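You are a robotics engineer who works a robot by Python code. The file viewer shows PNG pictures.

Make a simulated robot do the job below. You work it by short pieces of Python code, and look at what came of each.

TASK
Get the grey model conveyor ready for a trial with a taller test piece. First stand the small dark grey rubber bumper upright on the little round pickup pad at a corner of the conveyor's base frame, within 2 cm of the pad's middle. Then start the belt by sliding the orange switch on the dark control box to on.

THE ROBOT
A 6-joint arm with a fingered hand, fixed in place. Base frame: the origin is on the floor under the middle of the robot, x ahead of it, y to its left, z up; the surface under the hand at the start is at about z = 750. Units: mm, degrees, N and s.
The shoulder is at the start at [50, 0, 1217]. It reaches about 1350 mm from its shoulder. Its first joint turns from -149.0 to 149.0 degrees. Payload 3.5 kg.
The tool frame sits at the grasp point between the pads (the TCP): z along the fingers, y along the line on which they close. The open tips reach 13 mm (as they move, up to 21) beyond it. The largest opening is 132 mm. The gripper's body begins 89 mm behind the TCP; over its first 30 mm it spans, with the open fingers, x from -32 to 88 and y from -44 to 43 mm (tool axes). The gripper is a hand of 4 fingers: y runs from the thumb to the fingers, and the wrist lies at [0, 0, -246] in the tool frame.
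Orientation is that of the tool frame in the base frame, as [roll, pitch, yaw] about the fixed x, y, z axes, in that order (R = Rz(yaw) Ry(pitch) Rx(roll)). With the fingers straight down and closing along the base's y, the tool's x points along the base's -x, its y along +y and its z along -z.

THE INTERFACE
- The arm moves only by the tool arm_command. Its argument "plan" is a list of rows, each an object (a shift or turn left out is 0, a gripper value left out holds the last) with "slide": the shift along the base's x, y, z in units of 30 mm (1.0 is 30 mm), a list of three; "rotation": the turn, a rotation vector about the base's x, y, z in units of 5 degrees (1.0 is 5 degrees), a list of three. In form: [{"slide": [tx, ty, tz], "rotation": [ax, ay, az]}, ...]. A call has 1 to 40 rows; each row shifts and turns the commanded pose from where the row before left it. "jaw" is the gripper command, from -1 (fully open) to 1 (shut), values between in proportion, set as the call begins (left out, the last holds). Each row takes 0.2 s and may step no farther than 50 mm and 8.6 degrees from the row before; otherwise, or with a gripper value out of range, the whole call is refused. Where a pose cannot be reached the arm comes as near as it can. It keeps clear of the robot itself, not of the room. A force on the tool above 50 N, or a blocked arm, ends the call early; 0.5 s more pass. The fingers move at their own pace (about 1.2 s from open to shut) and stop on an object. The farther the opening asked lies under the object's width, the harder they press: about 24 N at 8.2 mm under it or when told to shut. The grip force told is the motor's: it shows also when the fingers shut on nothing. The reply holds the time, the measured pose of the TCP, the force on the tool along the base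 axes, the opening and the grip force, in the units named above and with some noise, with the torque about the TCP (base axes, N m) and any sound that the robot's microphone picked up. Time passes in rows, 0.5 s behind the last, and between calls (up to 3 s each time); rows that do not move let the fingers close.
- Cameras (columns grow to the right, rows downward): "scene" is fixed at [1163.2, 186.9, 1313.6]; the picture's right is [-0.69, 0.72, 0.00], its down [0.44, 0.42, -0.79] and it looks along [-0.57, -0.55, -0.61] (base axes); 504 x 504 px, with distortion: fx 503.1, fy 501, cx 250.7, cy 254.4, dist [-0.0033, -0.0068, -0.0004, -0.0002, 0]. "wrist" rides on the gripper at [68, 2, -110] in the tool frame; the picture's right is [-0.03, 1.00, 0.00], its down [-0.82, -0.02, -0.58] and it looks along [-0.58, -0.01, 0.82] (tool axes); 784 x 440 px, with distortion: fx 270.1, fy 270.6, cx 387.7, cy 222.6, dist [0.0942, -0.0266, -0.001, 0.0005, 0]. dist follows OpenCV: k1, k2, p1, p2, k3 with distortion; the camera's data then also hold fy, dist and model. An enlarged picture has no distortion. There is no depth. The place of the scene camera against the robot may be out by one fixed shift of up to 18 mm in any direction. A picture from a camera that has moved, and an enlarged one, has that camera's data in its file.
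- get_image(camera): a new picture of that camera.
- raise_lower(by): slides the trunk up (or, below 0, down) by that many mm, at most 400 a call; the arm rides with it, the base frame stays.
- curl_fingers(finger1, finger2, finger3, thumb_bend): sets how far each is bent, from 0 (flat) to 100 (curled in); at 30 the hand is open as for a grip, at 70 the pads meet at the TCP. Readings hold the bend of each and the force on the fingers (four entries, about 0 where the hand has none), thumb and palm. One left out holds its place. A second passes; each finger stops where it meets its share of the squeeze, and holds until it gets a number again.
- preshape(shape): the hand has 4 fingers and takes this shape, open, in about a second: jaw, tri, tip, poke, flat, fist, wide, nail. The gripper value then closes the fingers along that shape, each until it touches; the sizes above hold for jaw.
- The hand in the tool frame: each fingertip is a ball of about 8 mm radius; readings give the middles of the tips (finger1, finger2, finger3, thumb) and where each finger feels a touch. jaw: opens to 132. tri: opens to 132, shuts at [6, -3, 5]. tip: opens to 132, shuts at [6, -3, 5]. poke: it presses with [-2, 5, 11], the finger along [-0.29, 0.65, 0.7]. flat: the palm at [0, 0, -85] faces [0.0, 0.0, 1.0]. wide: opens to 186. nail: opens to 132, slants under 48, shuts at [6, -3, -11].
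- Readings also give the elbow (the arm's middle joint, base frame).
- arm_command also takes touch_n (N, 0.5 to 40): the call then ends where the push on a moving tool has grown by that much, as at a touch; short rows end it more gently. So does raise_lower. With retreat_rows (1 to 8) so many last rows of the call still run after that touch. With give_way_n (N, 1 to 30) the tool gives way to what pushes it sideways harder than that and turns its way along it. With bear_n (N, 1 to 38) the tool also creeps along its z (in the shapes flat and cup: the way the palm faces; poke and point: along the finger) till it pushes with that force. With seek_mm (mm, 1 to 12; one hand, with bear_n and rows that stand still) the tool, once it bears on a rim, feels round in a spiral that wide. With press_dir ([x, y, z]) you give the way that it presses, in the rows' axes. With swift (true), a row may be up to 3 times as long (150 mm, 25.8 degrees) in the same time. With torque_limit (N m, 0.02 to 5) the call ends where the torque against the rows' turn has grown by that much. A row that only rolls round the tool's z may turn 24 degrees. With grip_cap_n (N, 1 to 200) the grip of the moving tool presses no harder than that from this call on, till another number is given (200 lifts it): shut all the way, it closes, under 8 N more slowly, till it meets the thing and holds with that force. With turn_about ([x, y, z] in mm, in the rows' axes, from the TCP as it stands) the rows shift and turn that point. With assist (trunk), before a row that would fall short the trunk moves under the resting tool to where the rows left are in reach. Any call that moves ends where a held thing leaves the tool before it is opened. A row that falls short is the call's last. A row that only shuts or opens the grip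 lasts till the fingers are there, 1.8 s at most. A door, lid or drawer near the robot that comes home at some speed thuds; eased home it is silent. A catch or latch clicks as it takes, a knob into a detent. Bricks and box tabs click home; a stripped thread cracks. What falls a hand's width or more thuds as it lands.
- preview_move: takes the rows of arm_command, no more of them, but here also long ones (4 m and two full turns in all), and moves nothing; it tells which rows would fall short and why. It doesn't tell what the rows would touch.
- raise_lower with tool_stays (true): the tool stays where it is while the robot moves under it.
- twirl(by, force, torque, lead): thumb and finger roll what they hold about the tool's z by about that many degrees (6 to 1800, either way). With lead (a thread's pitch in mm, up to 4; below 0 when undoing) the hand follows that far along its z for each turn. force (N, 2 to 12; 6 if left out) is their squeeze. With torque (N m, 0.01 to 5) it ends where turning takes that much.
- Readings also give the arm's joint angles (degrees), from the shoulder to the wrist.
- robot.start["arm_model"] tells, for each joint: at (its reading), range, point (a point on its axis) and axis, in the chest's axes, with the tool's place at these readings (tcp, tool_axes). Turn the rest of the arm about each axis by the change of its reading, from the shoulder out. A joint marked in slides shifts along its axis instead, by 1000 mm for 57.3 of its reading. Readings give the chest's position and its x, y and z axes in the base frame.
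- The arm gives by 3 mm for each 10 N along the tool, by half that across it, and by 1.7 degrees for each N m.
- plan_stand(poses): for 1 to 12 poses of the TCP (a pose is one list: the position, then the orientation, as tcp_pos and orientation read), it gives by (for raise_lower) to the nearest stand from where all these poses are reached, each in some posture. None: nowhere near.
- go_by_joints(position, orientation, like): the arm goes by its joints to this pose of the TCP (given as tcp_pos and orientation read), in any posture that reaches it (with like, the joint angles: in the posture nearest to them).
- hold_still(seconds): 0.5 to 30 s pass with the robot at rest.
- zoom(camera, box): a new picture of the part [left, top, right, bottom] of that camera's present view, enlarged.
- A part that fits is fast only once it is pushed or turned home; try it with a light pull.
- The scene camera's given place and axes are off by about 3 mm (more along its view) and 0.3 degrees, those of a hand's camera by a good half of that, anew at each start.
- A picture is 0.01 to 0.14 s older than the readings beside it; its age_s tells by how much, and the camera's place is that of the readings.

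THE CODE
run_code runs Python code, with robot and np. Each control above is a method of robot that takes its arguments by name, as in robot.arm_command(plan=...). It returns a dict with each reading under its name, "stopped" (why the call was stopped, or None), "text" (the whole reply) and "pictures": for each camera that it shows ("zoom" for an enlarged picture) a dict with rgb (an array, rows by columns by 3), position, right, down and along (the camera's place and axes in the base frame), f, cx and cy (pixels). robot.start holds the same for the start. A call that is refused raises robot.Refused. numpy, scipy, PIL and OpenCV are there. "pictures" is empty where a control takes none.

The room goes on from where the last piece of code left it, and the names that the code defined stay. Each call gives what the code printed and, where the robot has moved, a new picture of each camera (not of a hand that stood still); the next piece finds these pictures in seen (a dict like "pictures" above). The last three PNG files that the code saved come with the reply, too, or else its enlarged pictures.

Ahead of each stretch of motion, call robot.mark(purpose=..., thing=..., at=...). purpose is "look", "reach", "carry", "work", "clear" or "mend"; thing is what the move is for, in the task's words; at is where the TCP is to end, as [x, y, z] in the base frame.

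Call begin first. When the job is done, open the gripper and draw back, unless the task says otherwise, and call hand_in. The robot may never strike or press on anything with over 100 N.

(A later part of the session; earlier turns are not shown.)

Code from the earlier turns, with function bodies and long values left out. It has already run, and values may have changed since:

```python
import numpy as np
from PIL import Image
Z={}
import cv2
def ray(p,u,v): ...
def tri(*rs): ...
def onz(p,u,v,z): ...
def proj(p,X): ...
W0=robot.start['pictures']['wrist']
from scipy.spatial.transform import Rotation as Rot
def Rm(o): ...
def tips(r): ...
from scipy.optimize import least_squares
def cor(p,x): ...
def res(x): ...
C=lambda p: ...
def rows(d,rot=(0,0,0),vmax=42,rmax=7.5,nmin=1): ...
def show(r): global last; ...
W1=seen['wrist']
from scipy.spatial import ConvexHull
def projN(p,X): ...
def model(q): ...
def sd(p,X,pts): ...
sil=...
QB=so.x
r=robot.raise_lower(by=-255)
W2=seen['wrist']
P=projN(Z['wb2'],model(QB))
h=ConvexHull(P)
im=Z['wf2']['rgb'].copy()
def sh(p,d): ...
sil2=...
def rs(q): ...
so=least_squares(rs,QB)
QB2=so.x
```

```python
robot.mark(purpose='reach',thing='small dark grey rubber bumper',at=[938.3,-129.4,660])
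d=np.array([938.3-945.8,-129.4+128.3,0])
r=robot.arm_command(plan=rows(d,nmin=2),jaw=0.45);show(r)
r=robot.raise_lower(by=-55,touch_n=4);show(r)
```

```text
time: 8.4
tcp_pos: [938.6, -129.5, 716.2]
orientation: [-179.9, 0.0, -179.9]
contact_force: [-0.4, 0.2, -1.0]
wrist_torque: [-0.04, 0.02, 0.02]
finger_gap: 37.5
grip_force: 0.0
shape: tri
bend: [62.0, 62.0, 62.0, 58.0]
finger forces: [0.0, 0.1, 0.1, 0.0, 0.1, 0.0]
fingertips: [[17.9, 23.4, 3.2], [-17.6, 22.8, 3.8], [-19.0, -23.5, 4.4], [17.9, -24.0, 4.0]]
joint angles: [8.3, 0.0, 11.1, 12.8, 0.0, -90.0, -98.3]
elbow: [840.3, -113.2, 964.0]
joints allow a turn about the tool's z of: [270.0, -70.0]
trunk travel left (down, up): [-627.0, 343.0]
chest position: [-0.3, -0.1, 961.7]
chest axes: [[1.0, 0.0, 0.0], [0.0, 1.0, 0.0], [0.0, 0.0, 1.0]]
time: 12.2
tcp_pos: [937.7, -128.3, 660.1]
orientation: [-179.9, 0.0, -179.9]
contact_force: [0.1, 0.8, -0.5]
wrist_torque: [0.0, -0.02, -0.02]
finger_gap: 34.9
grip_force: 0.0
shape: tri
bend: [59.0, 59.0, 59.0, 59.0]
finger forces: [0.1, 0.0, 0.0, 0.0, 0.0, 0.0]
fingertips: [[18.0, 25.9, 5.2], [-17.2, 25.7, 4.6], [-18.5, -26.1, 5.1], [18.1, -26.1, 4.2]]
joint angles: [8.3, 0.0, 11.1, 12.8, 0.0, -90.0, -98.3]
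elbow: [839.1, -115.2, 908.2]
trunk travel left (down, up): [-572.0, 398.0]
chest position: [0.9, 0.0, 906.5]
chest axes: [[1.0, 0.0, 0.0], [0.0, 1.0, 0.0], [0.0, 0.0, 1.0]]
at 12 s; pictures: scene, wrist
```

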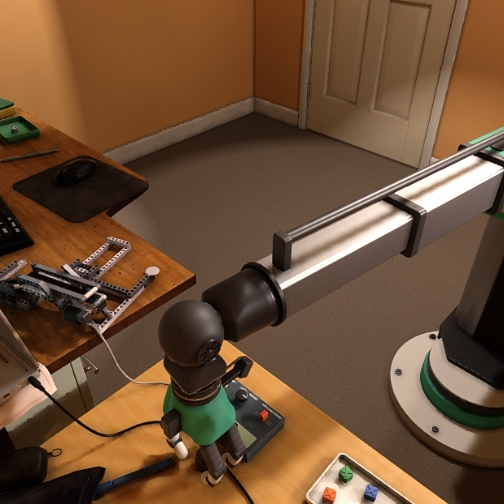

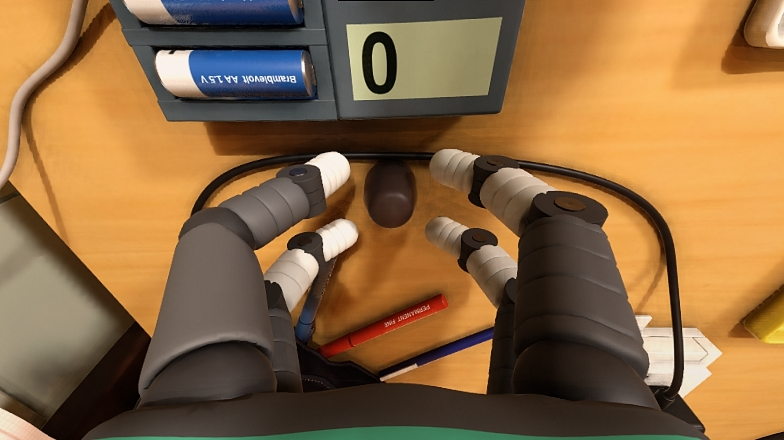

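```python
W3=seen['wrist']
Z['wb3']=robot.zoom(camera='wrist',box=[290,135,490,248])['pictures']['zoom']
Z['wbox3']=robot.zoom(camera='wrist',box=[320,5,520,118])['pictures']['zoom']
p=Z['wb3'];print({a:b for a,b in p.items() if a!='rgb'})
im=p['rgb'].copy()
P=projN(p,model(QB2));h=ConvexHull(P)
cv2.polylines(im,[P[h.vertices].round().astype(np.int32)],True,(0,255,0),1)
for t in tips(last):
    u=proj(p,t);cv2.circle(im,(int(u[0]),int(u[1])),2,(0,255,0),-1)
    cv2.circle(im,(int(u[0]),int(u[1])),int(8*p['f']/((t-p['position'])@p['along'])),(0,255,0),1)
Image.fromarray(im).save('a.png');Image.fromarray(Z['wbox3']['rgb']).save('b.png')
```

```text
{'position': array([ 868.8, -127.6,  768.6]), 'right': array([2.440e-02, 9.997e-01, 5.000e-04]), 'down': array([ 0.8152, -0.0202,  0.5787]), 'along': array([ 0.5785, -0.0138, -0.8155]), 'f': 1070.4, 'cx': 383.4, 'cy': 342.9, 'age_s': 0.03}
at 12 s; pictures: a.png, b.png
```

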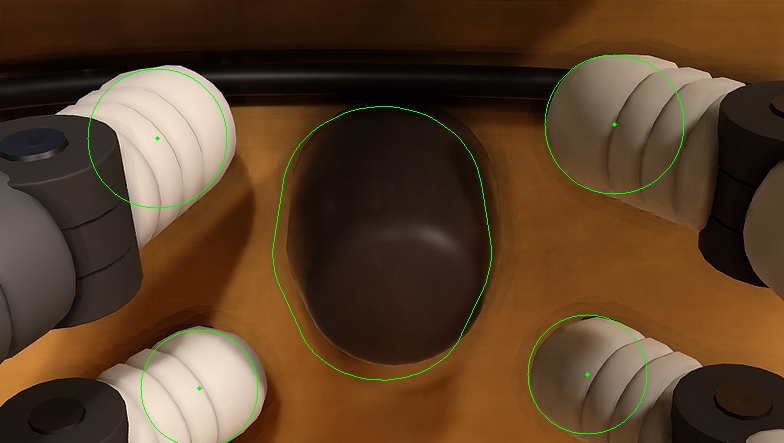

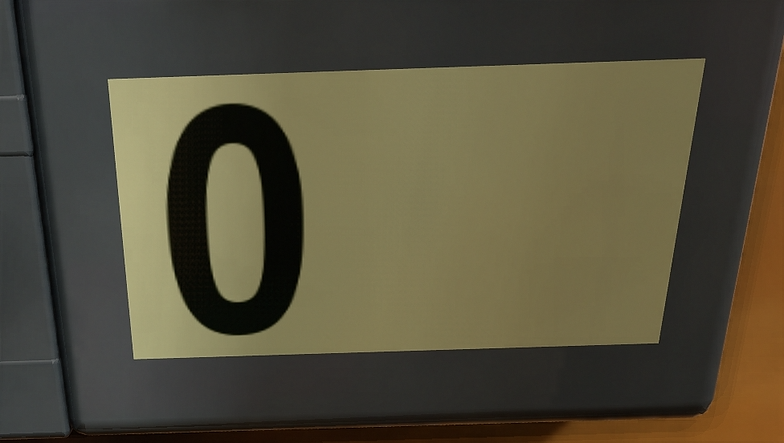

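```python
p3=sh(Z['wb3'],[0,-0.5,0])
sil3=sil2+[(p3,[(390,106),(335,122),(297,170),(287,235),(296,290),(320,333),(355,357),(395,365),(435,358),(468,332),(488,285),(494,230),(484,165),(450,122)],3)]
def rs(q):
    off=q[9:].reshape(-1,3)
    return np.concatenate([sd(sh(p,o),model(q[:9]),pts)/s for (p,pts,s),o in zip(sil3,off)]+[[(q[4]-15)/3],q[9:]/np.repeat([2.5,1,1,1,0.7],3)])
so=least_squares(rs,np.r_[QB2,np.zeros(15)]);QB3=so.x[:9];print(QB3.round(1),so.x[9:].round(1),np.abs(rs(so.x)).max())
print('disp',tri(ray(Z['wbox3'],134,359),ray(Z['wbox'],497,244),ray(C(Z['box']),179,282)))
print('disp',tri(ray(Z['wbox3'],659,343),ray(Z['wbox'],588,243),ray(C(Z['box']),281,372)))
for z in [658,660,662,664]:
    a=onz(Z['wbox3'],134,359,z);b=onz(Z['wbox3'],659,343,z);c=onz(Z['wbox1'],436,212,z);d=onz(Z['wbox1'],674,205,z);e=onz(Z['wbox2'],161,282,z);f=onz(Z['wbox2'],669,265,z)
    print(z,a,b,np.linalg.norm(a-b).round(2),np.linalg.norm(e-f).round(2),np.linalg.norm(c-d).round(2))
for z in [636,638,640,642]:
    print(z,onz(Z['wb3'],390,78,z),onz(Z['wb2'],390,62,z),onz(Z['wb1'],383,141,z))
```

```text
[ 939.4 -128.8  633.6   14.    15.7   13.8   26.6   10.4   15.3] [ 1.1  3.3 -2.5  0.6 -0.   0.  -0.2 -0.4 -0.8  0.1  0.2 -0.3 -0.3 -0.1
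  0.7] 1.4160644214956999
disp (array([ 890.6, -142.5,  660.4]), [array([-0.2,  2. , -0.3]), array([ 0.4, -0.6, -0.5]), array([-0.2, -1.4,  0.8])])
disp (array([890.6, -93.4, 661.4]), [array([-0.6,  0.9,  0.2]), array([ 0.6, -0.5, -0.3]), array([ 0.1, -0.4,  0.2])])
658 [ 890.8 -140.8  658. ] [890.6 -91.3 658. ] 49.5 49.9 49.8
660 [ 890.4 -140.5  660. ] [890.3 -91.9 660. ] 48.6 49.2 49.6
662 [ 890.  -140.3  662. ] [889.9 -92.6 662. ] 47.7 48.7 49.4
664 [ 889.6 -140.1  664. ] [889.5 -93.2 664. ] 46.9 48.1 49.1
636 [ 920.9 -128.   636. ] [ 921.8 -126.6  636. ] [ 921.3 -128.4  636. ]
638 [ 920.1 -128.   638. ] [ 921.4 -126.6  638. ] [ 921.1 -128.4  638. ]
640 [ 919.4 -128.   640. ] [ 920.9 -126.6  640. ] [ 920.9 -128.4  640. ]
642 [ 918.6 -127.9  642. ] [ 920.4 -126.6  642. ] [ 920.7 -128.4  642. ]
at 12 s; pictures: none, as the robot has not moved
```

```python
robot.mark(purpose='reach',thing='small dark grey rubber bumper',at=[938.3,-129,655])
r=robot.raise_lower(by=-5,touch_n=2.5);show(r)
r=robot.arm_command(plan=[{}]*4,jaw=1.0,grip_cap_n=10);show(r)
```

```text
time: 13.0
tcp_pos: [937.4, -128.8, 655.4]
orientation: [-179.9, 0.0, -179.9]
contact_force: [0.1, -0.1, 0.3]
wrist_torque: [0.0, 0.01, -0.01]
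finger_gap: 34.9
grip_force: 0.1
shape: tri
bend: [59.0, 59.0, 59.0, 59.0]
finger forces: [0.0, 0.1, 0.0, 0.0, 0.1, 0.1]
fingertips: [[18.0, 25.9, 5.2], [-17.2, 25.7, 4.6], [-18.5, -26.1, 5.1], [18.1, -26.1, 4.2]]
joint angles: [8.3, 0.0, 11.1, 12.8, 0.0, -90.0, -98.3]
elbow: [841.6, -113.4, 900.6]
trunk travel left (down, up): [-567.0, 403.0]
chest position: [-0.3, 0.3, 902.6]
chest axes: [[1.0, 0.0, 0.0], [0.0, 1.0, 0.0], [0.0, 0.0, 1.0]]
time: 15.1
tcp_pos: [937.3, -128.8, 655.6]
orientation: [-179.9, 0.0, -179.9]
contact_force: [-0.2, 0.7, -0.2]
mean force: [-0.12, -0.12, 0.3]
wrist_torque: [0.0, 0.0, 0.01]
finger_gap: 0.0
grip_force: 9.7
shape: tri
bend: [70.0, 71.0, 71.0, 70.0]
finger forces: [0.0, 0.0, 0.1, 0.0, 0.0, 0.0]
fingertips: [[17.8, 7.3, 4.9], [-18.2, 5.6, 5.4], [-18.3, -5.4, 5.0], [19.4, -4.9, 4.3]]
joint angles: [8.3, 0.0, 11.1, 12.8, 0.0, -90.0, -98.3]
elbow: [841.6, -113.4, 900.6]
joints allow a turn about the tool's z of: [270.0, -70.0]
trunk travel left (down, up): [-567.0, 403.0]
chest position: [-0.3, 0.3, 902.8]
chest axes: [[1.0, 0.0, 0.0], [0.0, 1.0, 0.0], [0.0, 0.0, 1.0]]
at 15 s; pictures: scene, wrist
```

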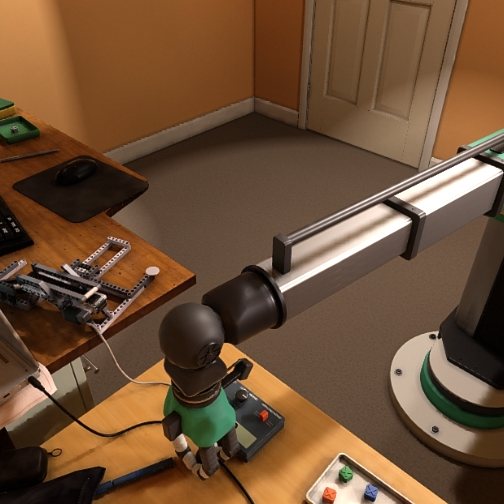

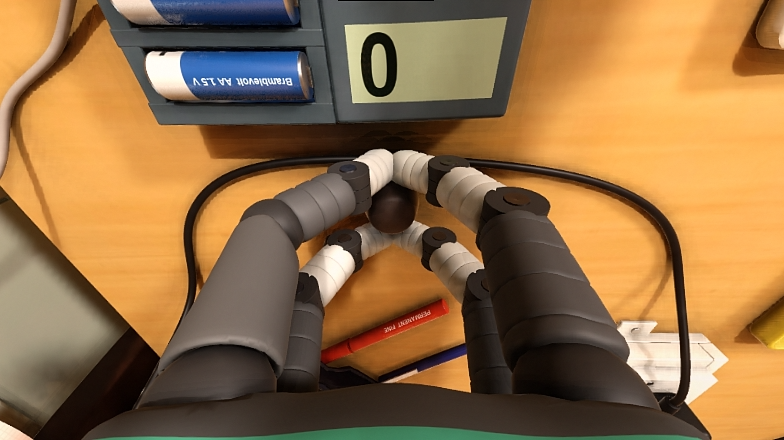

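```python
W4=seen['wrist']
Z['wb4']=robot.zoom(camera='wrist',box=[290,135,490,248])['pictures']['zoom']
Z['sb4']=robot.zoom(camera='scene',box=[165,420,249,504])['pictures']['zoom']
Z['wbox4']=robot.zoom(camera='wrist',box=[320,5,520,118])['pictures']['zoom']
p=Z['wb4'];print({a:b for a,b in p.items() if a!='rgb'})
```

```text
{'position': array([ 868.9, -129.1,  763.6]), 'right': array([ 0.025 ,  0.9997, -0.0013]), 'down': array([ 0.8161, -0.0197,  0.5776]), 'along': array([ 0.5774, -0.0155, -0.8163]), 'f': 1070.4, 'cx': 383.4, 'cy': 342.9, 'age_s': 0.015}
at 15 s; pictures: 050_zoom.png, 051_zoom.png, 052_zoom.png
```

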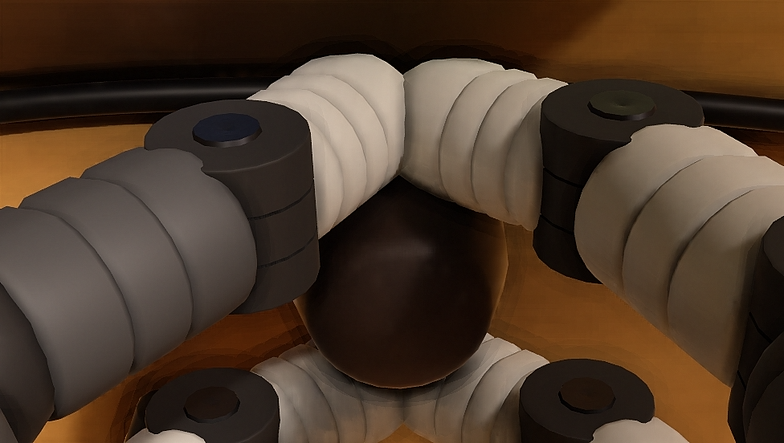

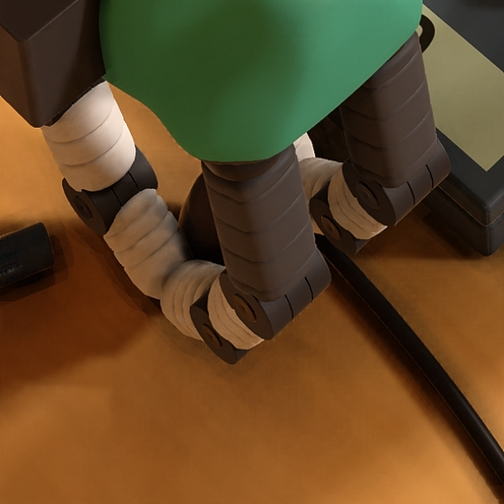

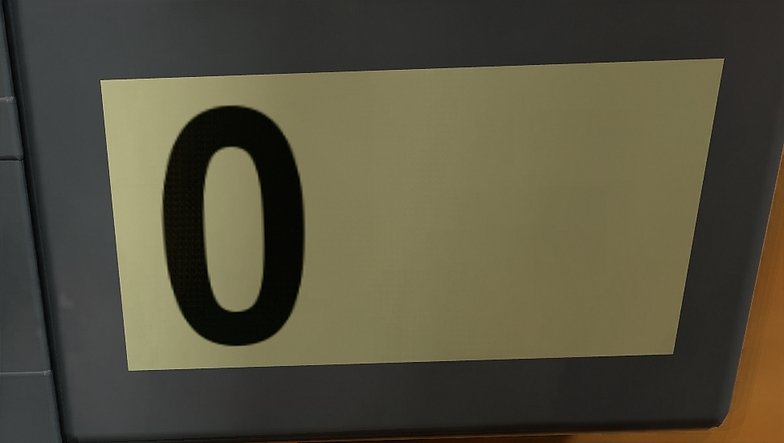

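```python
robot.mark(purpose='mend',thing='small dark grey rubber bumper',at=[956,-129,655.5])
r=robot.arm_command(plan=[{}]*3+rows([18.6,0,0],nmin=3),jaw=0.42,touch_n=4);show(r)
Z['wb5']=robot.zoom(camera='wrist',box=[290,105,490,218])['pictures']['zoom']
p=Z['wb5'];im=p['rgb'].copy()
QB4=np.array([938.3,-128.8,634.5,14,15.7,13.8,25.5,10.4,29])
P=projN(p,model(QB4));h=ConvexHull(P)
cv2.polylines(im,[P[h.vertices].round().astype(np.int32)],True,(0,255,0),1)
for t in tips(last):
    u=proj(p,t);cv2.circle(im,(int(u[0]),int(u[1])),2,(0,255,0),-1)
    cv2.circle(im,(int(u[0]),int(u[1])),int(8*p['f']/((t-p['position'])@p['along'])),(0,255,0),1)
Image.fromarray(im).save('a.png')
```

```text
time: 17.5
tcp_pos: [956.2, -127.5, 655.1]
orientation: [-179.9, 0.0, -179.9]
contact_force: [0.1, 0.3, 0.4]
wrist_torque: [-0.04, 0.0, 0.0]
finger_gap: 35.7
grip_force: 1.1
shape: tri
bend: [60.0, 60.0, 60.0, 59.0]
finger forces: [0.0, 0.0, 3.2, 0.0, 2.9, 0.0]
fingertips: [[18.3, 24.5, 5.5], [-18.3, 24.9, 5.7], [-17.3, -24.0, 4.0], [19.0, -24.4, 4.9]]
touch: [-, -, [-13.3, -23.2, 5.6], [12.7, -22.8, 4.8]]
joint angles: [8.1, 0.0, 11.7, 13.3, 0.0, -90.0, -98.1]
elbow: [858.1, -112.1, 901.5]
joints allow a turn about the tool's z of: [270.0, -70.0]
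trunk travel left (down, up): [-567.0, 403.0]
chest position: [-0.1, 0.4, 901.8]
chest axes: [[1.0, 0.0, 0.0], [0.0, 1.0, 0.0], [0.0, 0.0, 1.0]]
at 18 s; pictures: scene, wrist, a.png
```

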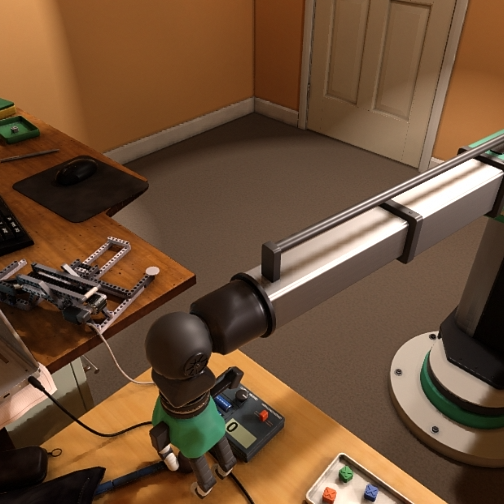

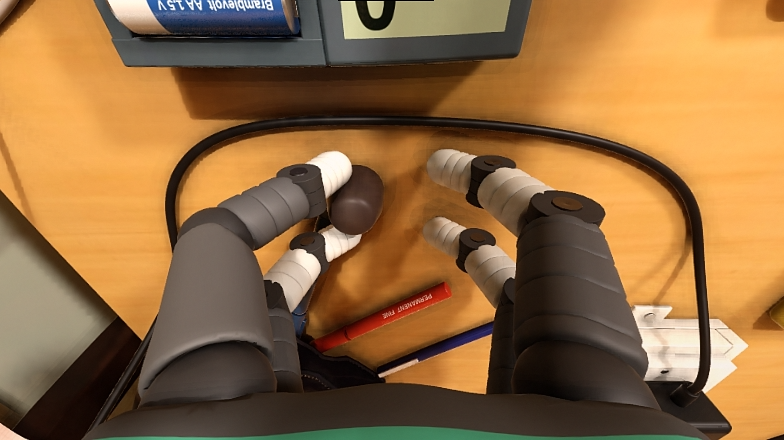

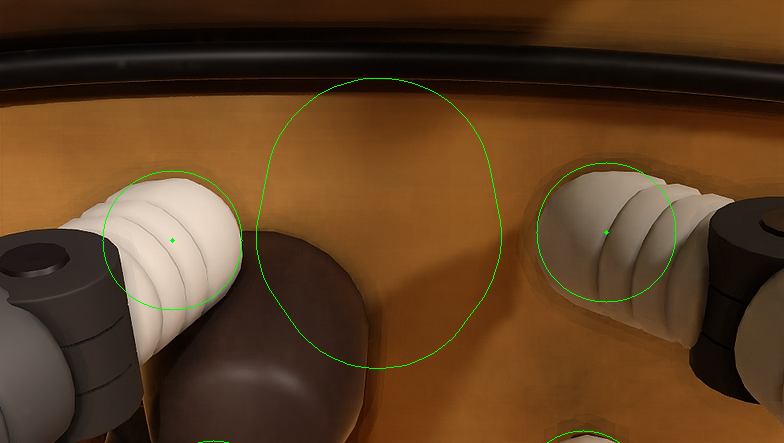

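```python
W5=seen['wrist']
Z['wb5']=robot.zoom(camera='wrist',box=[270,140,470,253])['pictures']['zoom']
Z['sb5']=robot.zoom(camera='scene',box=[140,420,224,504])['pictures']['zoom']
Z['wpen5']=robot.zoom(camera='wrist',box=[230,200,530,369])['pictures']['zoom']
p=Z['wb5'];im=p['rgb'].copy()
Q=QB4.copy();Q[:2]=[956.5,-149]
P=projN(p,model(Q));h=ConvexHull(P)
cv2.polylines(im,[P[h.vertices].round().astype(np.int32)],True,(0,255,0),1)
Image.fromarray(im).save('a.png');Image.fromarray(Z['sb5']['rgb']).save('b.png');Image.fromarray(Z['wpen5']['rgb']).save('c.png')
print('red pen',onz(W3,445,300,639),onz(W3,322,352,639),onz(W5,449,290,639),onz(W5,312,346,639))
print('blue pen2',onz(W3,490,330,639),onz(W3,380,376,639))
```

```text
red pen [1030.8  -89.8  639. ] [1095.7 -189.7  639. ] [1032.8  -89.2  639. ] [1096.  -193.2  639. ]
blue pen2 [1067.   -51.3  639. ] [1138.  -141.4  639. ]
at 18 s; pictures: a.png, b.png, c.png
```

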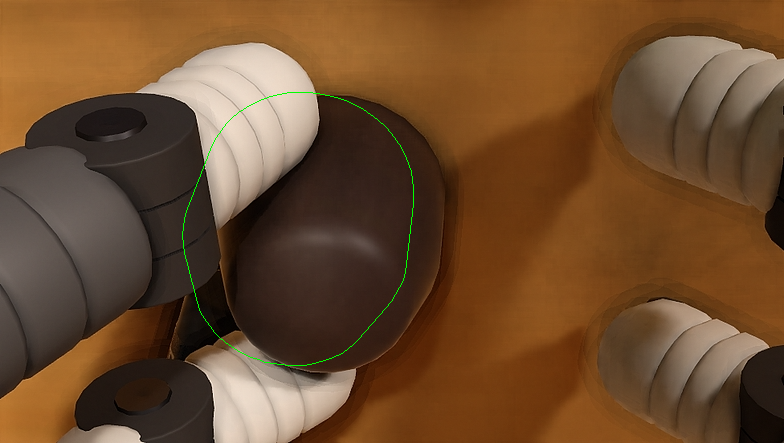

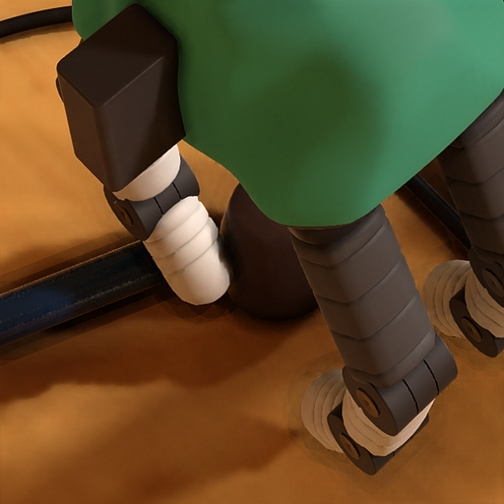

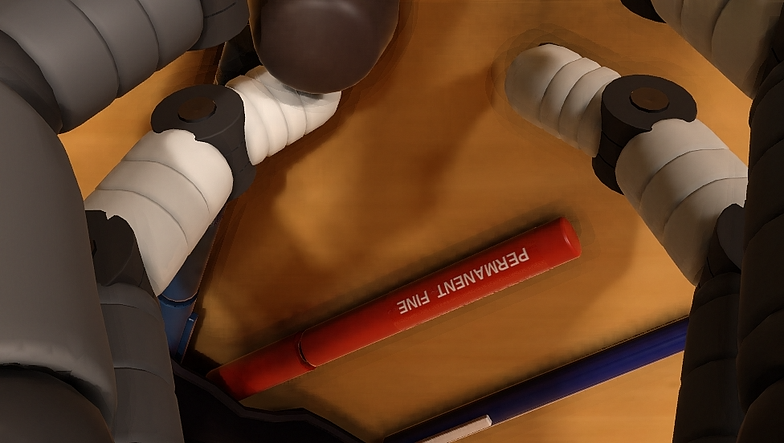

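```python
robot.mark(purpose='mend',thing='small dark grey rubber bumper',at=[956,-128,655.5])
r=robot.curl_fingers(thumb_bend=46);show(r)
Z['wb6']=robot.zoom(camera='wrist',box=[270,140,470,253])['pictures']['zoom']
p=Z['wb6'];im=p['rgb'].copy()
Q=QB4.copy();Q[:2]=[956.8,-145]
P=projN(p,model(Q));h=ConvexHull(P)
cv2.polylines(im,[P[h.vertices].round().astype(np.int32)],True,(0,255,0),1)
Image.fromarray(im).save('a.png')
```

```text
time: 18.5
tcp_pos: [956.7, -129.5, 654.6]
orientation: [-179.9, 0.0, -179.9]
contact_force: [-0.2, 0.4, 0.4]
mean force: [0.12, 0.47, 0.39]
wrist_torque: [0.02, 0.05, -0.01]
finger_gap: 56.9
grip_force: 0.1
shape: fingers
bend: [59.0, 59.0, 60.0, 47.0]
finger forces: [0.1, 0.0, 0.2, 0.1, 0.0, 0.0]
fingertips: [[17.7, 25.3, 4.6], [-18.0, 26.3, 4.9], [-17.6, -25.8, 4.6], [18.8, -46.1, 4.9]]
joint angles: [8.1, 0.0, 11.7, 13.3, 0.0, -90.0, -98.1]
elbow: [858.1, -116.5, 902.3]
trunk travel left (down, up): [-567.0, 403.0]
chest position: [-0.1, 0.4, 901.8]
chest axes: [[1.0, 0.0, 0.0], [0.0, 1.0, 0.0], [0.0, 0.0, 1.0]]
at 18 s; pictures: scene, wrist, a.png
```

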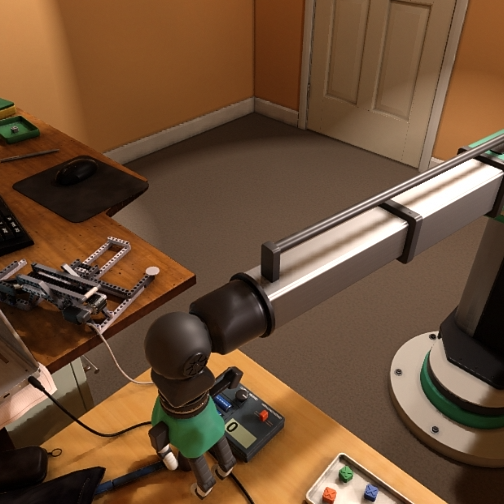

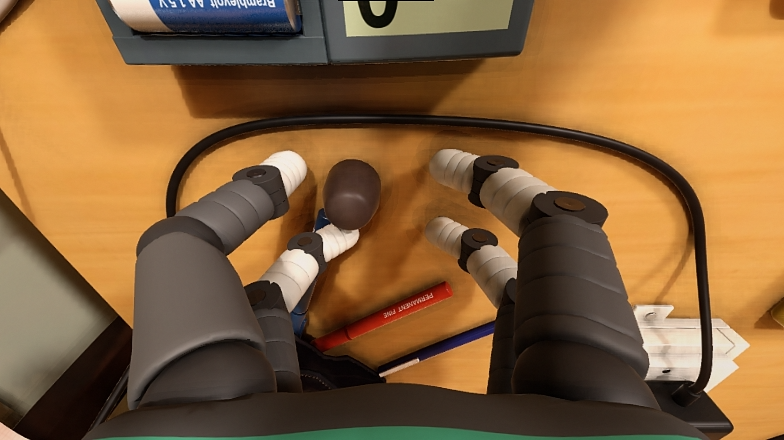

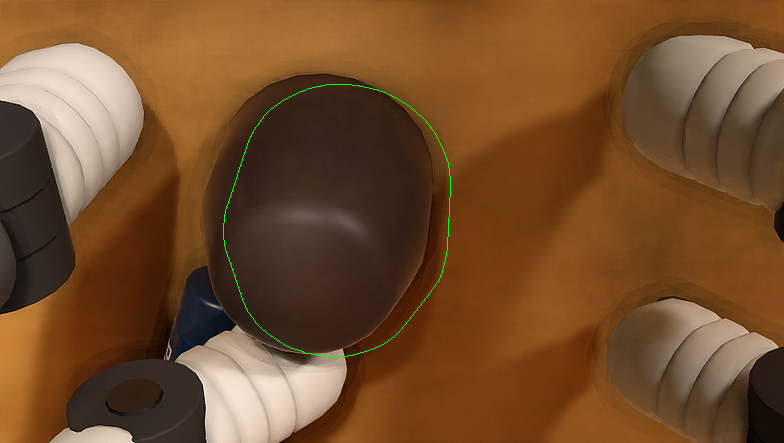

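```python
pts=[(325,74),(275,84),(235,115),(210,165),(203,215),(210,275),(232,320),(270,347),(310,353),(355,343),(390,312),(422,258),(433,195),(427,150),(405,108),(365,82)]
p=Z['wb6']
def rs(q):
    Q=QB4.copy();Q[:3]=q[:3];Q[3]=q[3];Q[5]=q[3]-0.2
    return np.r_[sd(p,model(Q),pts)/3,(q[2]-634.5)/1,(q[3]-14)/0.2]
so=least_squares(rs,[956,-147,634.5,14]);print(so.x.round(1),rs(so.x).round(1))
B=so.x[:3].copy()
tcp=np.array(last['tcp_pos']);R0=Rm(last['orientation'])
print('cam rel',(p['position']-tcp)@R0,'bumper rel',(B-tcp)@R0)
im=p['rgb'].copy()
for t in tips(last):
    u=proj(p,t);cv2.circle(im,(int(u[0]),int(u[1])),2,(0,255,0),-1)
    cv2.circle(im,(int(u[0]),int(u[1])),int(8*p['f']/((t-p['position'])@p['along'])),(0,255,0),1)
Image.fromarray(im).save('a.png')
ang=20
Rz=lambda a:Rot.from_euler('z',a,degrees=True).as_matrix()
goal=B-Rz(ang)@R0@np.array([18.2,0,0]);goal[2]=tcp[2];print(goal,goal-tcp)
ft=np.array(last['fingertips'])
pa=np.array([968.4,-163.4]);pd=np.array([0.9,-0.438])
for s in np.linspace(0,1,6):
    T=tcp+(goal-tcp)*s+ft@(Rz(ang*s)@R0).T
    t=np.clip((T[:,:2]-pa)@pd,0,100)
    print(s.round(1),'to bumper',np.linalg.norm(T[:,:2]-B[:2],axis=1).round(1),'to pen',np.linalg.norm(T[:,:2]-pa-t[:,None]*pd,axis=1).round(1))
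```

```text
[ 955.1 -147.4  635.9   14.1] [ 0.3 -0.1  0.1  1.1 -1.5  0.3  0.5  1.   0.4  0.3  0.2 -1.   0.7 -0.3
  0.8  0.7  1.4  0.5]
cam rel [  67.49745373    1.3268663  -109.40248245] bumper rel [  1.67803758 -17.87242405  18.73747288]
[ 972.14473065 -141.15339489  654.6       ] [ 15.44473065 -11.65339489   0.        ]
0.0 to bumper [46.1 48.4 20.8 33. ] to pen [66.1 60.5  9.9 32.8]
0.2 to bumper [42.2 47.9 25.7 33.5] to pen [62.2 59.5 11.1 28.8]
0.4 to bumper [38.2 47.2 30.5 35.3] to pen [58.2 58.4 12.3 26. ]
0.6 to bumper [34.  46.5 35.2 38.2] to pen [54.1 57.2 13.7 24.8]
0.8 to bumper [29.7 45.7 39.7 41.8] to pen [49.8 55.9 15.  24.4]
1.0 to bumper [25.3 44.7 44.1 46.1] to pen [45.4 54.4 16.4 23.9]
at 18 s; pictures: a.png
```

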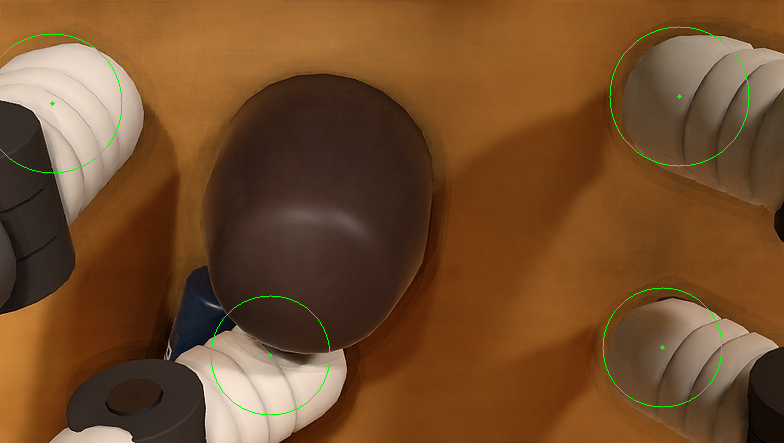

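```python
robot.mark(purpose='mend',thing='small dark grey rubber bumper',at=[971.6,-142.7,655])
r=robot.arm_command(plan=rows([14.9,-13.2,0],rot=[0,0,20],nmin=5));show(r)
def wz(box,name):
    Z[name]=robot.zoom(camera='wrist',box=box)['pictures']['zoom'];return Z[name]
def toolcam(p):
    q=dict(p);q['position']=np.array([68.3,0.2,-110.])
    M=np.mean([Rm(o).T@np.c_[w['right'],w['down'],w['along']] for o,w in [([-179.9,0,-179.9],x) for x in (W0,W2,W3,W4,W5)]],0)
    U,_,V=np.linalg.svd(M);M=U@V
    q['right'],q['down'],q['along']=M.T
    return q
def modelT(x,y,zb):
    Q=QB4.copy();Q[:3]=0;Q[3]=14.1;Q[5]=13.9
    return model(Q)*[1,1,-1]+[x,y,zb]
def overlay(p,x,y,zb,fn='a.png'):
    q=toolcam(p);im=p['rgb'].copy()
    P=projN(q,modelT(x,y,zb));h=ConvexHull(P)
    cv2.polylines(im,[P[h.vertices].round().astype(np.int32)],True,(0,255,0),1)
    for t in np.array(last['fingertips']):
        u=proj(q,t);cv2.circle(im,(int(u[0]),int(u[1])),2,(0,255,255),-1)
        cv2.circle(im,(int(u[0]),int(u[1])),int(8*q['f']/((t-q['position'])@q['along'])),(0,255,255),1)
    Image.fromarray(im).save(fn)
overlay(wz([270,105,490,229],'wb7'),18.2,0,19)
```

```text
time: 19.9
tcp_pos: [970.7, -142.2, 655.8]
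orientation: [-180.0, 0.0, -160.1]
contact_force: [-0.4, 0.1, 0.3]
wrist_torque: [-0.03, -0.02, 0.0]
finger_gap: 58.6
grip_force: 0.0
shape: fingers
bend: [59.0, 59.0, 59.0, 47.0]
finger forces: [0.0, 0.1, 0.0, 0.0, 0.0, 0.1]
fingertips: [[17.7, 25.3, 4.6], [-18.0, 26.3, 4.9], [-18.2, -25.9, 5.0], [18.1, -47.7, 5.1]]
joint angles: [8.8, 0.0, 12.1, 13.8, 0.0, -90.1, -118.7]
elbow: [871.9, -128.1, 902.5]
joints allow a turn about the tool's z of: [290.0, -50.0]
trunk travel left (down, up): [-567.0, 403.0]
chest position: [-0.0, -0.4, 902.4]
chest axes: [[1.0, 0.0, 0.0], [0.0, 1.0, 0.0], [0.0, 0.0, 1.0]]
at 20 s; pictures: scene, wrist, a.png
```

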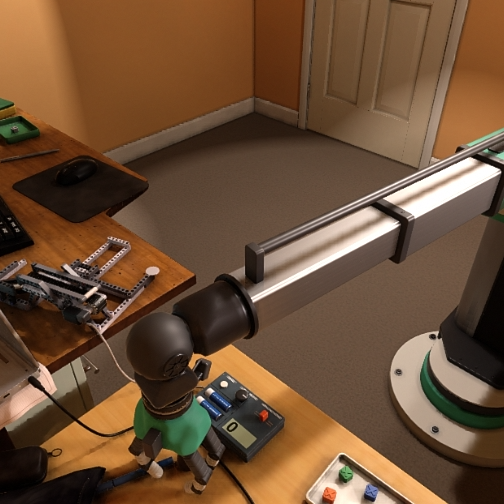

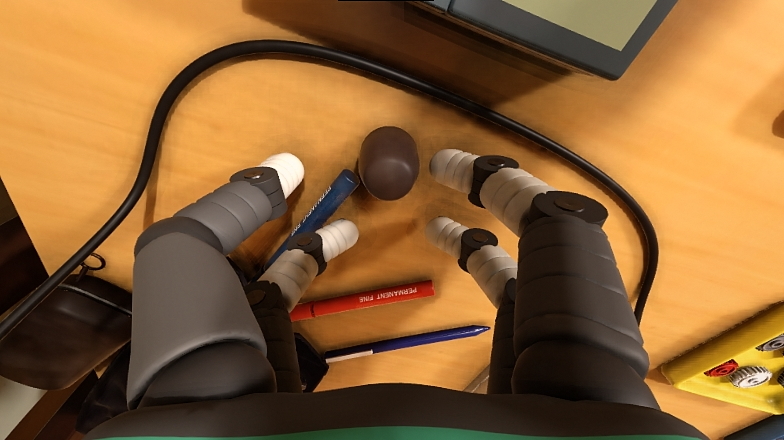

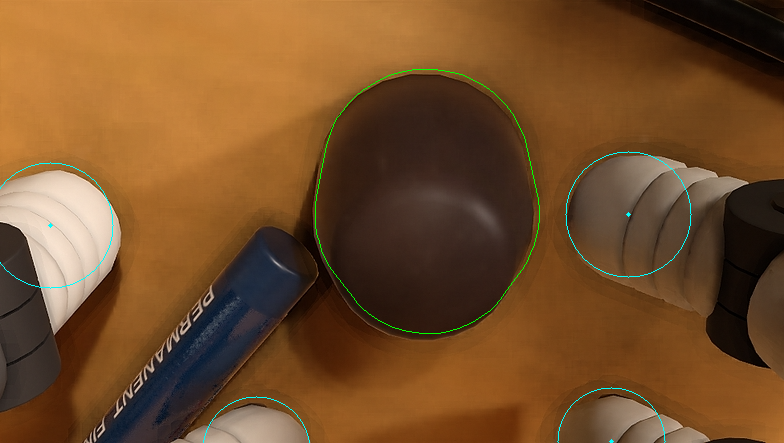

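```python
robot.mark(purpose='reach',thing='small dark grey rubber bumper',at=[971,-142.5,655.5])
r=robot.curl_fingers(finger1=70,thumb_bend=70);show(r)
overlay(wz([270,105,490,229],'wb8'),18.2,0,19)
```

```text
time: 21.1
tcp_pos: [970.7, -142.3, 655.8]
orientation: [-180.0, 0.0, -160.1]
contact_force: [0.2, 0.2, 1.1]
mean force: [0.1, 0.1, 0.05]
wrist_torque: [-0.01, 0.04, 0.0]
finger_gap: 26.3
grip_force: 1.3
shape: fingers
bend: [64.0, 59.0, 59.0, 64.0]
finger forces: [1.7, 0.0, 0.0, 0.1, 1.9, 0.0]
fingertips: [[18.1, 17.2, 6.4], [-18.0, 26.3, 4.9], [-18.2, -25.9, 5.0], [18.7, -24.2, 8.5]]
touch: [[18.1, 9.2, 7.1], -, -, [19.1, -18.6, 7.9]]
joint angles: [8.8, 0.0, 12.1, 13.8, 0.0, -90.0, -118.6]
elbow: [871.9, -128.1, 902.5]
trunk travel left (down, up): [-567.0, 403.0]
chest position: [-0.0, -0.4, 902.4]
chest axes: [[1.0, 0.0, 0.0], [0.0, 1.0, 0.0], [0.0, 0.0, 1.0]]
at 21 s; pictures: scene, wrist, a.png
```

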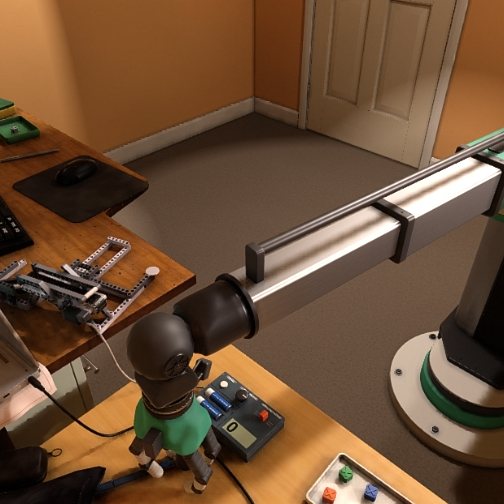

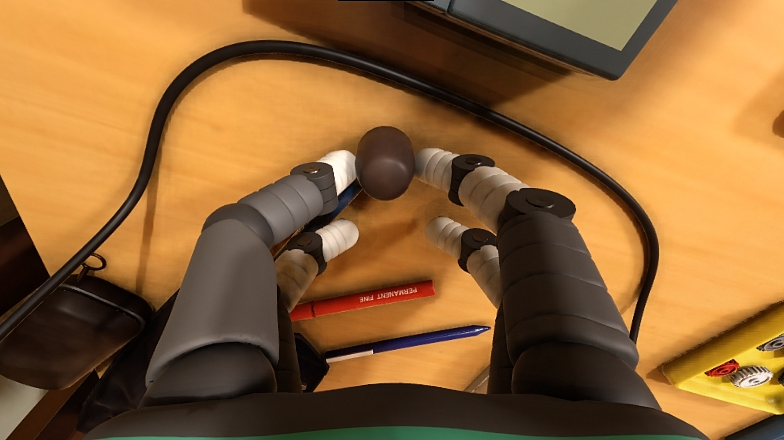

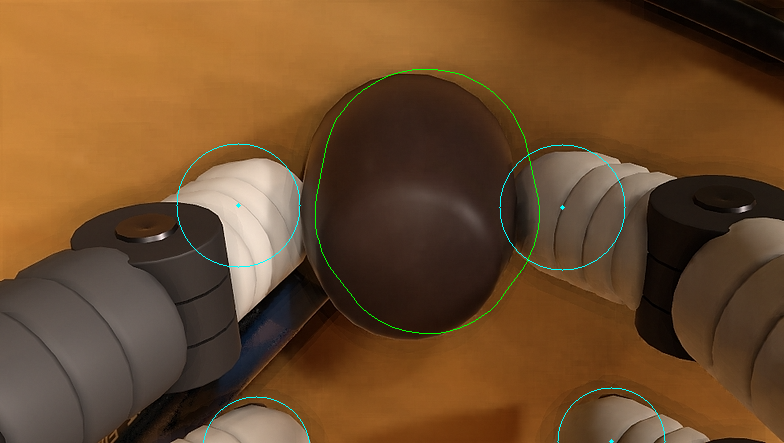

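```python
r=robot.hold_still(seconds=0.5);show(r)
Z['conv1']=Z['conv']
print('roller',tri(ray(C(Z['conv']),236,305),ray(W1,126,120)),tri(ray(C(Z['conv']),272,275),ray(W1,105,95)))
print('beam end',onz(C(Z['pad']),117,353,765),onz(C(Z['pad']),218,250,765))
if r['finger forces'][0]>2.5 and r['finger forces'][4]>2.5:
    robot.mark(purpose='carry',thing='small dark grey rubber bumper',at=[824.5,-390,788])
    r=robot.raise_lower(by=185);show(r)
    overlay(wz([270,105,490,229],'wb9'),18.2,-2.5,19)
```

```text
time: 21.8
tcp_pos: [970.7, -142.4, 655.9]
orientation: [-180.0, -0.1, -160.1]
contact_force: [-0.3, -0.9, 1.2]
mean force: [0.23, -1.11, 1.53]
wrist_torque: [-0.04, 0.02, 0.0]
finger_gap: 25.1
grip_force: 4.5
shape: fingers
bend: [63.0, 59.0, 59.0, 65.0]
finger forces: [4.1, 0.0, 0.1, 0.1, 4.9, 0.0]
fingertips: [[18.5, 18.0, 7.2], [-18.0, 26.3, 4.9], [-18.2, -25.9, 5.0], [18.4, -21.5, 8.1]]
touch: [[18.1, 11.4, 7.3], -, -, [18.5, -15.9, 10.0]]
joint angles: [8.8, 0.0, 12.1, 13.8, 0.0, -90.1, -118.6]
elbow: [871.9, -128.1, 902.5]
trunk travel left (down, up): [-567.0, 403.0]
chest position: [-0.1, -0.4, 902.4]
chest axes: [[1.0, 0.0, 0.0001], [0.0, 1.0, 0.0], [-0.0001, 0.0, 1.0]]
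roller (array([ 946.4, -369.8,  810.9]), [array([ 0.1, -0.5,  0.4]), array([-0.1,  0.5, -0.4])]) (array([ 924.2, -367.4,  819.2]), [array([ 0.1, -0.4,  0.4]), array([-0.1,  0.4, -0.4])])
beam end [ 868.6 -378.7  765. ] [ 823.4 -393.7  765. ]
time: 24.3
tcp_pos: [970.3, -141.8, 840.6]
orientation: [-180.0, 0.0, -160.1]
contact_force: [0.1, 0.0, 0.2]
wrist_torque: [0.01, 0.04, -0.01]
finger_gap: 25.0
grip_force: 4.0
shape: fingers
bend: [63.0, 59.0, 59.0, 65.0]
finger forces: [4.2, 0.1, 0.0, 0.0, 4.2, 0.1]
fingertips: [[18.5, 18.0, 7.2], [-18.0, 26.3, 4.9], [-18.2, -25.9, 5.0], [18.4, -21.5, 8.1]]
touch: [[18.1, 12.4, 8.0], -, -, [18.9, -16.3, 8.2]]
joint angles: [8.7, 0.0, 12.1, 13.7, 0.0, -90.0, -118.6]
elbow: [872.3, -127.7, 1090.2]
trunk travel left (down, up): [-752.0, 218.0]
chest position: [-0.1, 0.4, 1087.2]
chest axes: [[1.0, 0.0, 0.0], [0.0, 1.0, 0.0], [0.0, 0.0, 1.0]]
at 24 s; pictures: scene, wrist, a.png
```

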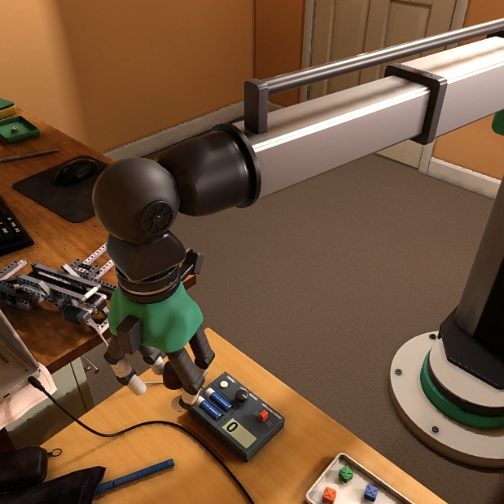

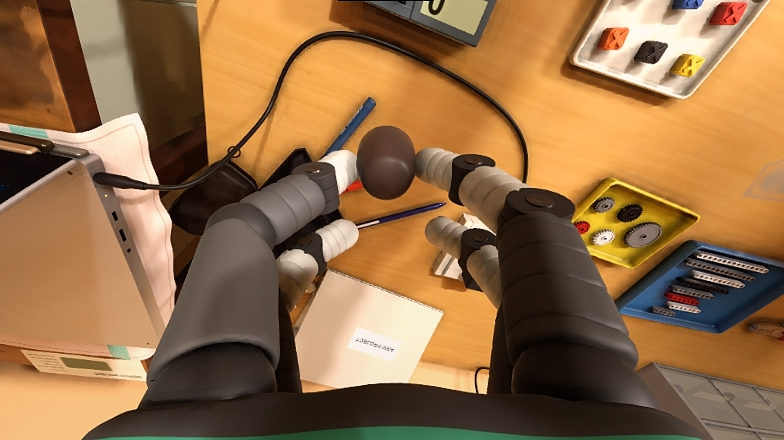

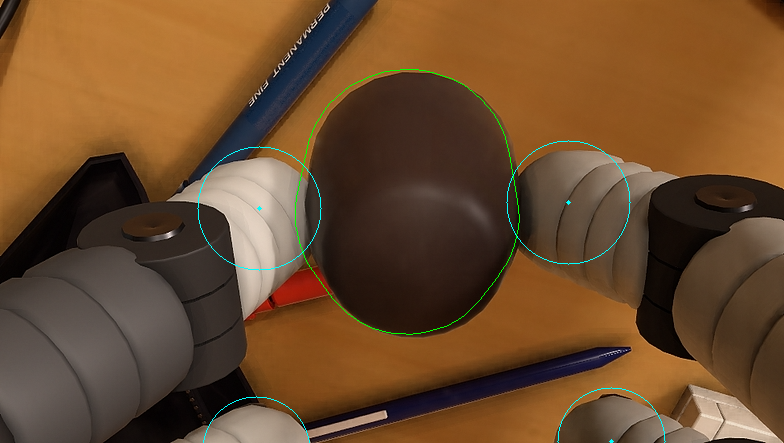

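```python
PAD=np.array([807.5,-396.3,767.4])
R=Rm(last['orientation']);g=PAD-R@np.array([17.8,-2,0]);d=g-np.array(last['tcp_pos']);d[2]=0
pl=rows(d,vmax=36);print(g,len(pl),robot.preview_move(plan=pl)['text'])
robot.mark(purpose='carry',thing='small dark grey rubber bumper',at=[float(g[0]),float(g[1]),787])
r=robot.arm_command(plan=pl);show(r)
p=wz([290,55,490,168],'wp1');print({a:b for a,b in p.items() if a!='rgb'})
Z['sp1']=robot.zoom(camera='scene',box=[110,205,194,289])['pictures']['zoom']
```

```text
[ 823.55636956 -388.36066775  767.4       ] 10 every row is in reach
fingertips at the last pose, as now bent (base frame): [[802.0, -378.0, 833.0], [833.0, -358.0, 836.0], [850.0, -407.0, 836.0], [815.0, -415.0, 833.0]]
time: 26.7
tcp_pos: [823.1, -388.0, 842.4]
orientation: [179.9, 0.0, -160.1]
contact_force: [-0.6, 0.6, -0.2]
wrist_torque: [-0.02, -0.01, -0.02]
finger_gap: 25.1
grip_force: 3.9
shape: fingers
bend: [63.0, 59.0, 59.0, 65.0]
finger forces: [4.2, 0.1, 0.1, 0.1, 4.1, 0.1]
fingertips: [[18.5, 18.0, 7.2], [-18.0, 26.3, 4.9], [-18.2, -25.9, 5.0], [18.4, -21.5, 8.1]]
touch: [[17.9, 12.2, 7.9], -, -, [18.8, -16.0, 8.9]]
joint angles: [26.7, 0.0, 10.3, 11.8, 0.1, -90.0, -136.5]
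elbow: [737.2, -342.3, 1087.2]
joints allow a turn about the tool's z of: [300.0, -30.0]
trunk travel left (down, up): [-752.0, 218.0]
chest position: [-0.1, 0.4, 1087.2]
chest axes: [[1.0, 0.0, 0.0], [0.0, 1.0, 0.0], [0.0, 0.0, 1.0]]
{'position': array([ 758.1, -410. ,  950.1]), 'right': array([-0.316 ,  0.9487,  0.0026]), 'down': array([0.7744, 0.2563, 0.5785]), 'along': array([ 0.5482,  0.1849, -0.8158]), 'f': 1075.8, 'cx': 383.4, 'cy': 651.0, 'age_s': 0.015}
at 27 s; pictures: scene, wrist, 074_zoom.png, 075_zoom.png
```

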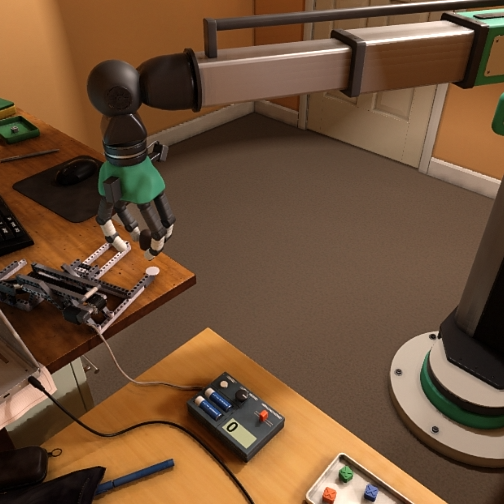

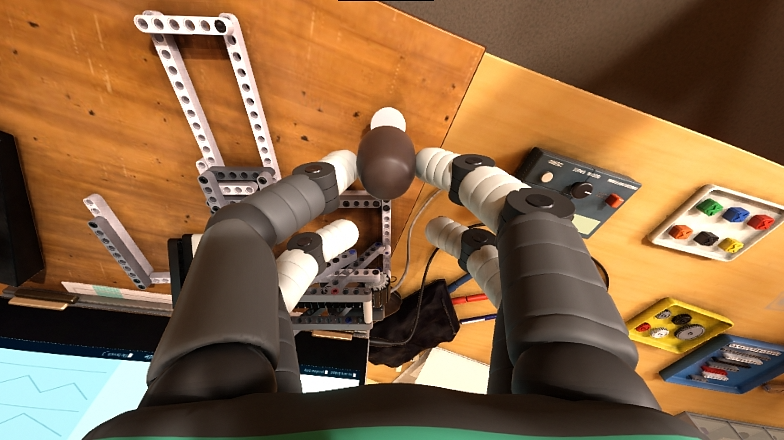

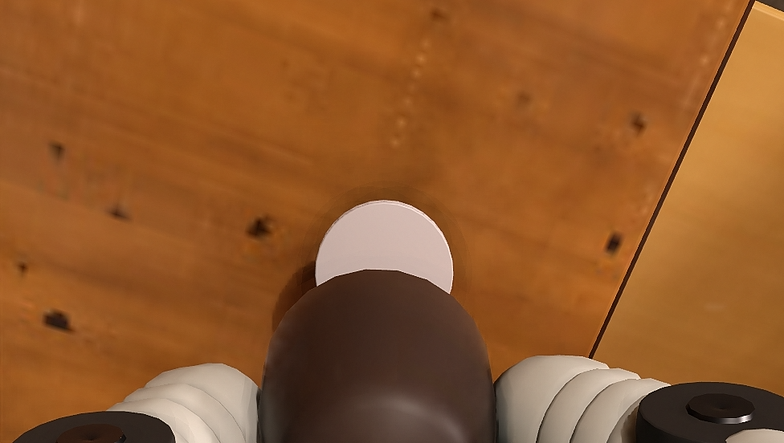

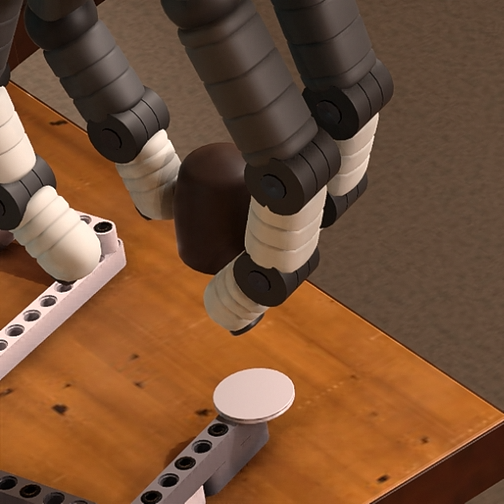

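```python
def circ(c,r,n=72):
    a=np.linspace(0,2*np.pi,n,endpoint=False);return np.c_[c[0]+r*np.cos(a),c[1]+r*np.sin(a),np.full(n,c[2])]
tcp=np.array(last['tcp_pos']);R=Rm(last['orientation'])
def basecam(p,tcp,R):
    q=toolcam(p);q['position']=tcp+R@q['position']
    for k in ['right','down','along']:q[k]=R@q[k]
    return q
pw=basecam(Z['wp1'],tcp,R);ps=C(Z['sp1'])
padw=[(316,272),(320,247),(333,224),(356,207),(384,202),(412,207),(436,224),(449,247),(453,272)]
pads=[(213,396),(222,379),(254,368),(284,377),(295,393),(286,409),(254,419),(223,411)]
bumw=[(380,269),(330,278),(290,308),(268,355),(259,410),(410,272),(450,296),(480,340),(495,400)]
bums=[(222,142),(195,150),(180,170),(175,200),(176,240),(185,262),(205,273),(240,146)]
def rs(q):
    pc=q[:3];r=q[3];b=q[4:7];o=q[7:10]
    Q=QB4.copy();Q[:3]=b;Q[3]=14.0;Q[5]=13.8
    s=sh(ps,o)
    return np.r_[sd(pw,circ(pc,r),padw)/1.5,sd(s,circ(pc,r),pads)/1.5,sd(pw,model(Q),bumw)/3,sd(s,model(Q),bums)/2,o/2,(b[2]-(tcp[2]-19.5))/2]
b0=tcp+R@np.array([17.8,-2,19.5])
so=least_squares(rs,np.r_[PAD,11.7,b0,0,0,0]);q=so.x
print('pad',q[:4].round(1),'bumper',q[4:7].round(1),'prior',b0.round(1),'off',q[7:].round(1));print(rs(q).round(1))
print('delta',(q[:3]-q[4:7]).round(1))
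im=Z['sp1']['rgb'].copy();s=sh(ps,q[7:]);Q=QB4.copy();Q[:3]=q[4:7]
for X in [model(Q),circ(q[:3],q[3])]:
    P=projN(s,X);cv2.polylines(im,[P[ConvexHull(P).vertices].round().astype(np.int32)],True,(0,255,0),1)
Image.fromarray(im).resize((1008,1008),Image.LANCZOS).save('a.png')
```

```text
pad [ 808.4 -394.   769.5   11.5] bumper [ 807.2 -395.6  821.9] prior [ 807.  -395.9  822.9] off [-1.   0.3 -0.1]
[-0.2 -0.1  0.3  0.3 -0.6 -0.   0.4  0.  -0.1  0.3  1.2  0.3 -1.9  0.3
  1.2 -0.2 -1.3 -0.2  0.1  0.2  0.  -0.6  0.4 -0.3 -0.6  0.1  1.1  0.5
 -0.4 -1.5  0.8  0.4  1.  -0.1 -0.5  0.2 -0.  -0.5]
delta [  1.2   1.6 -52.3]
at 27 s; pictures: a.png
```

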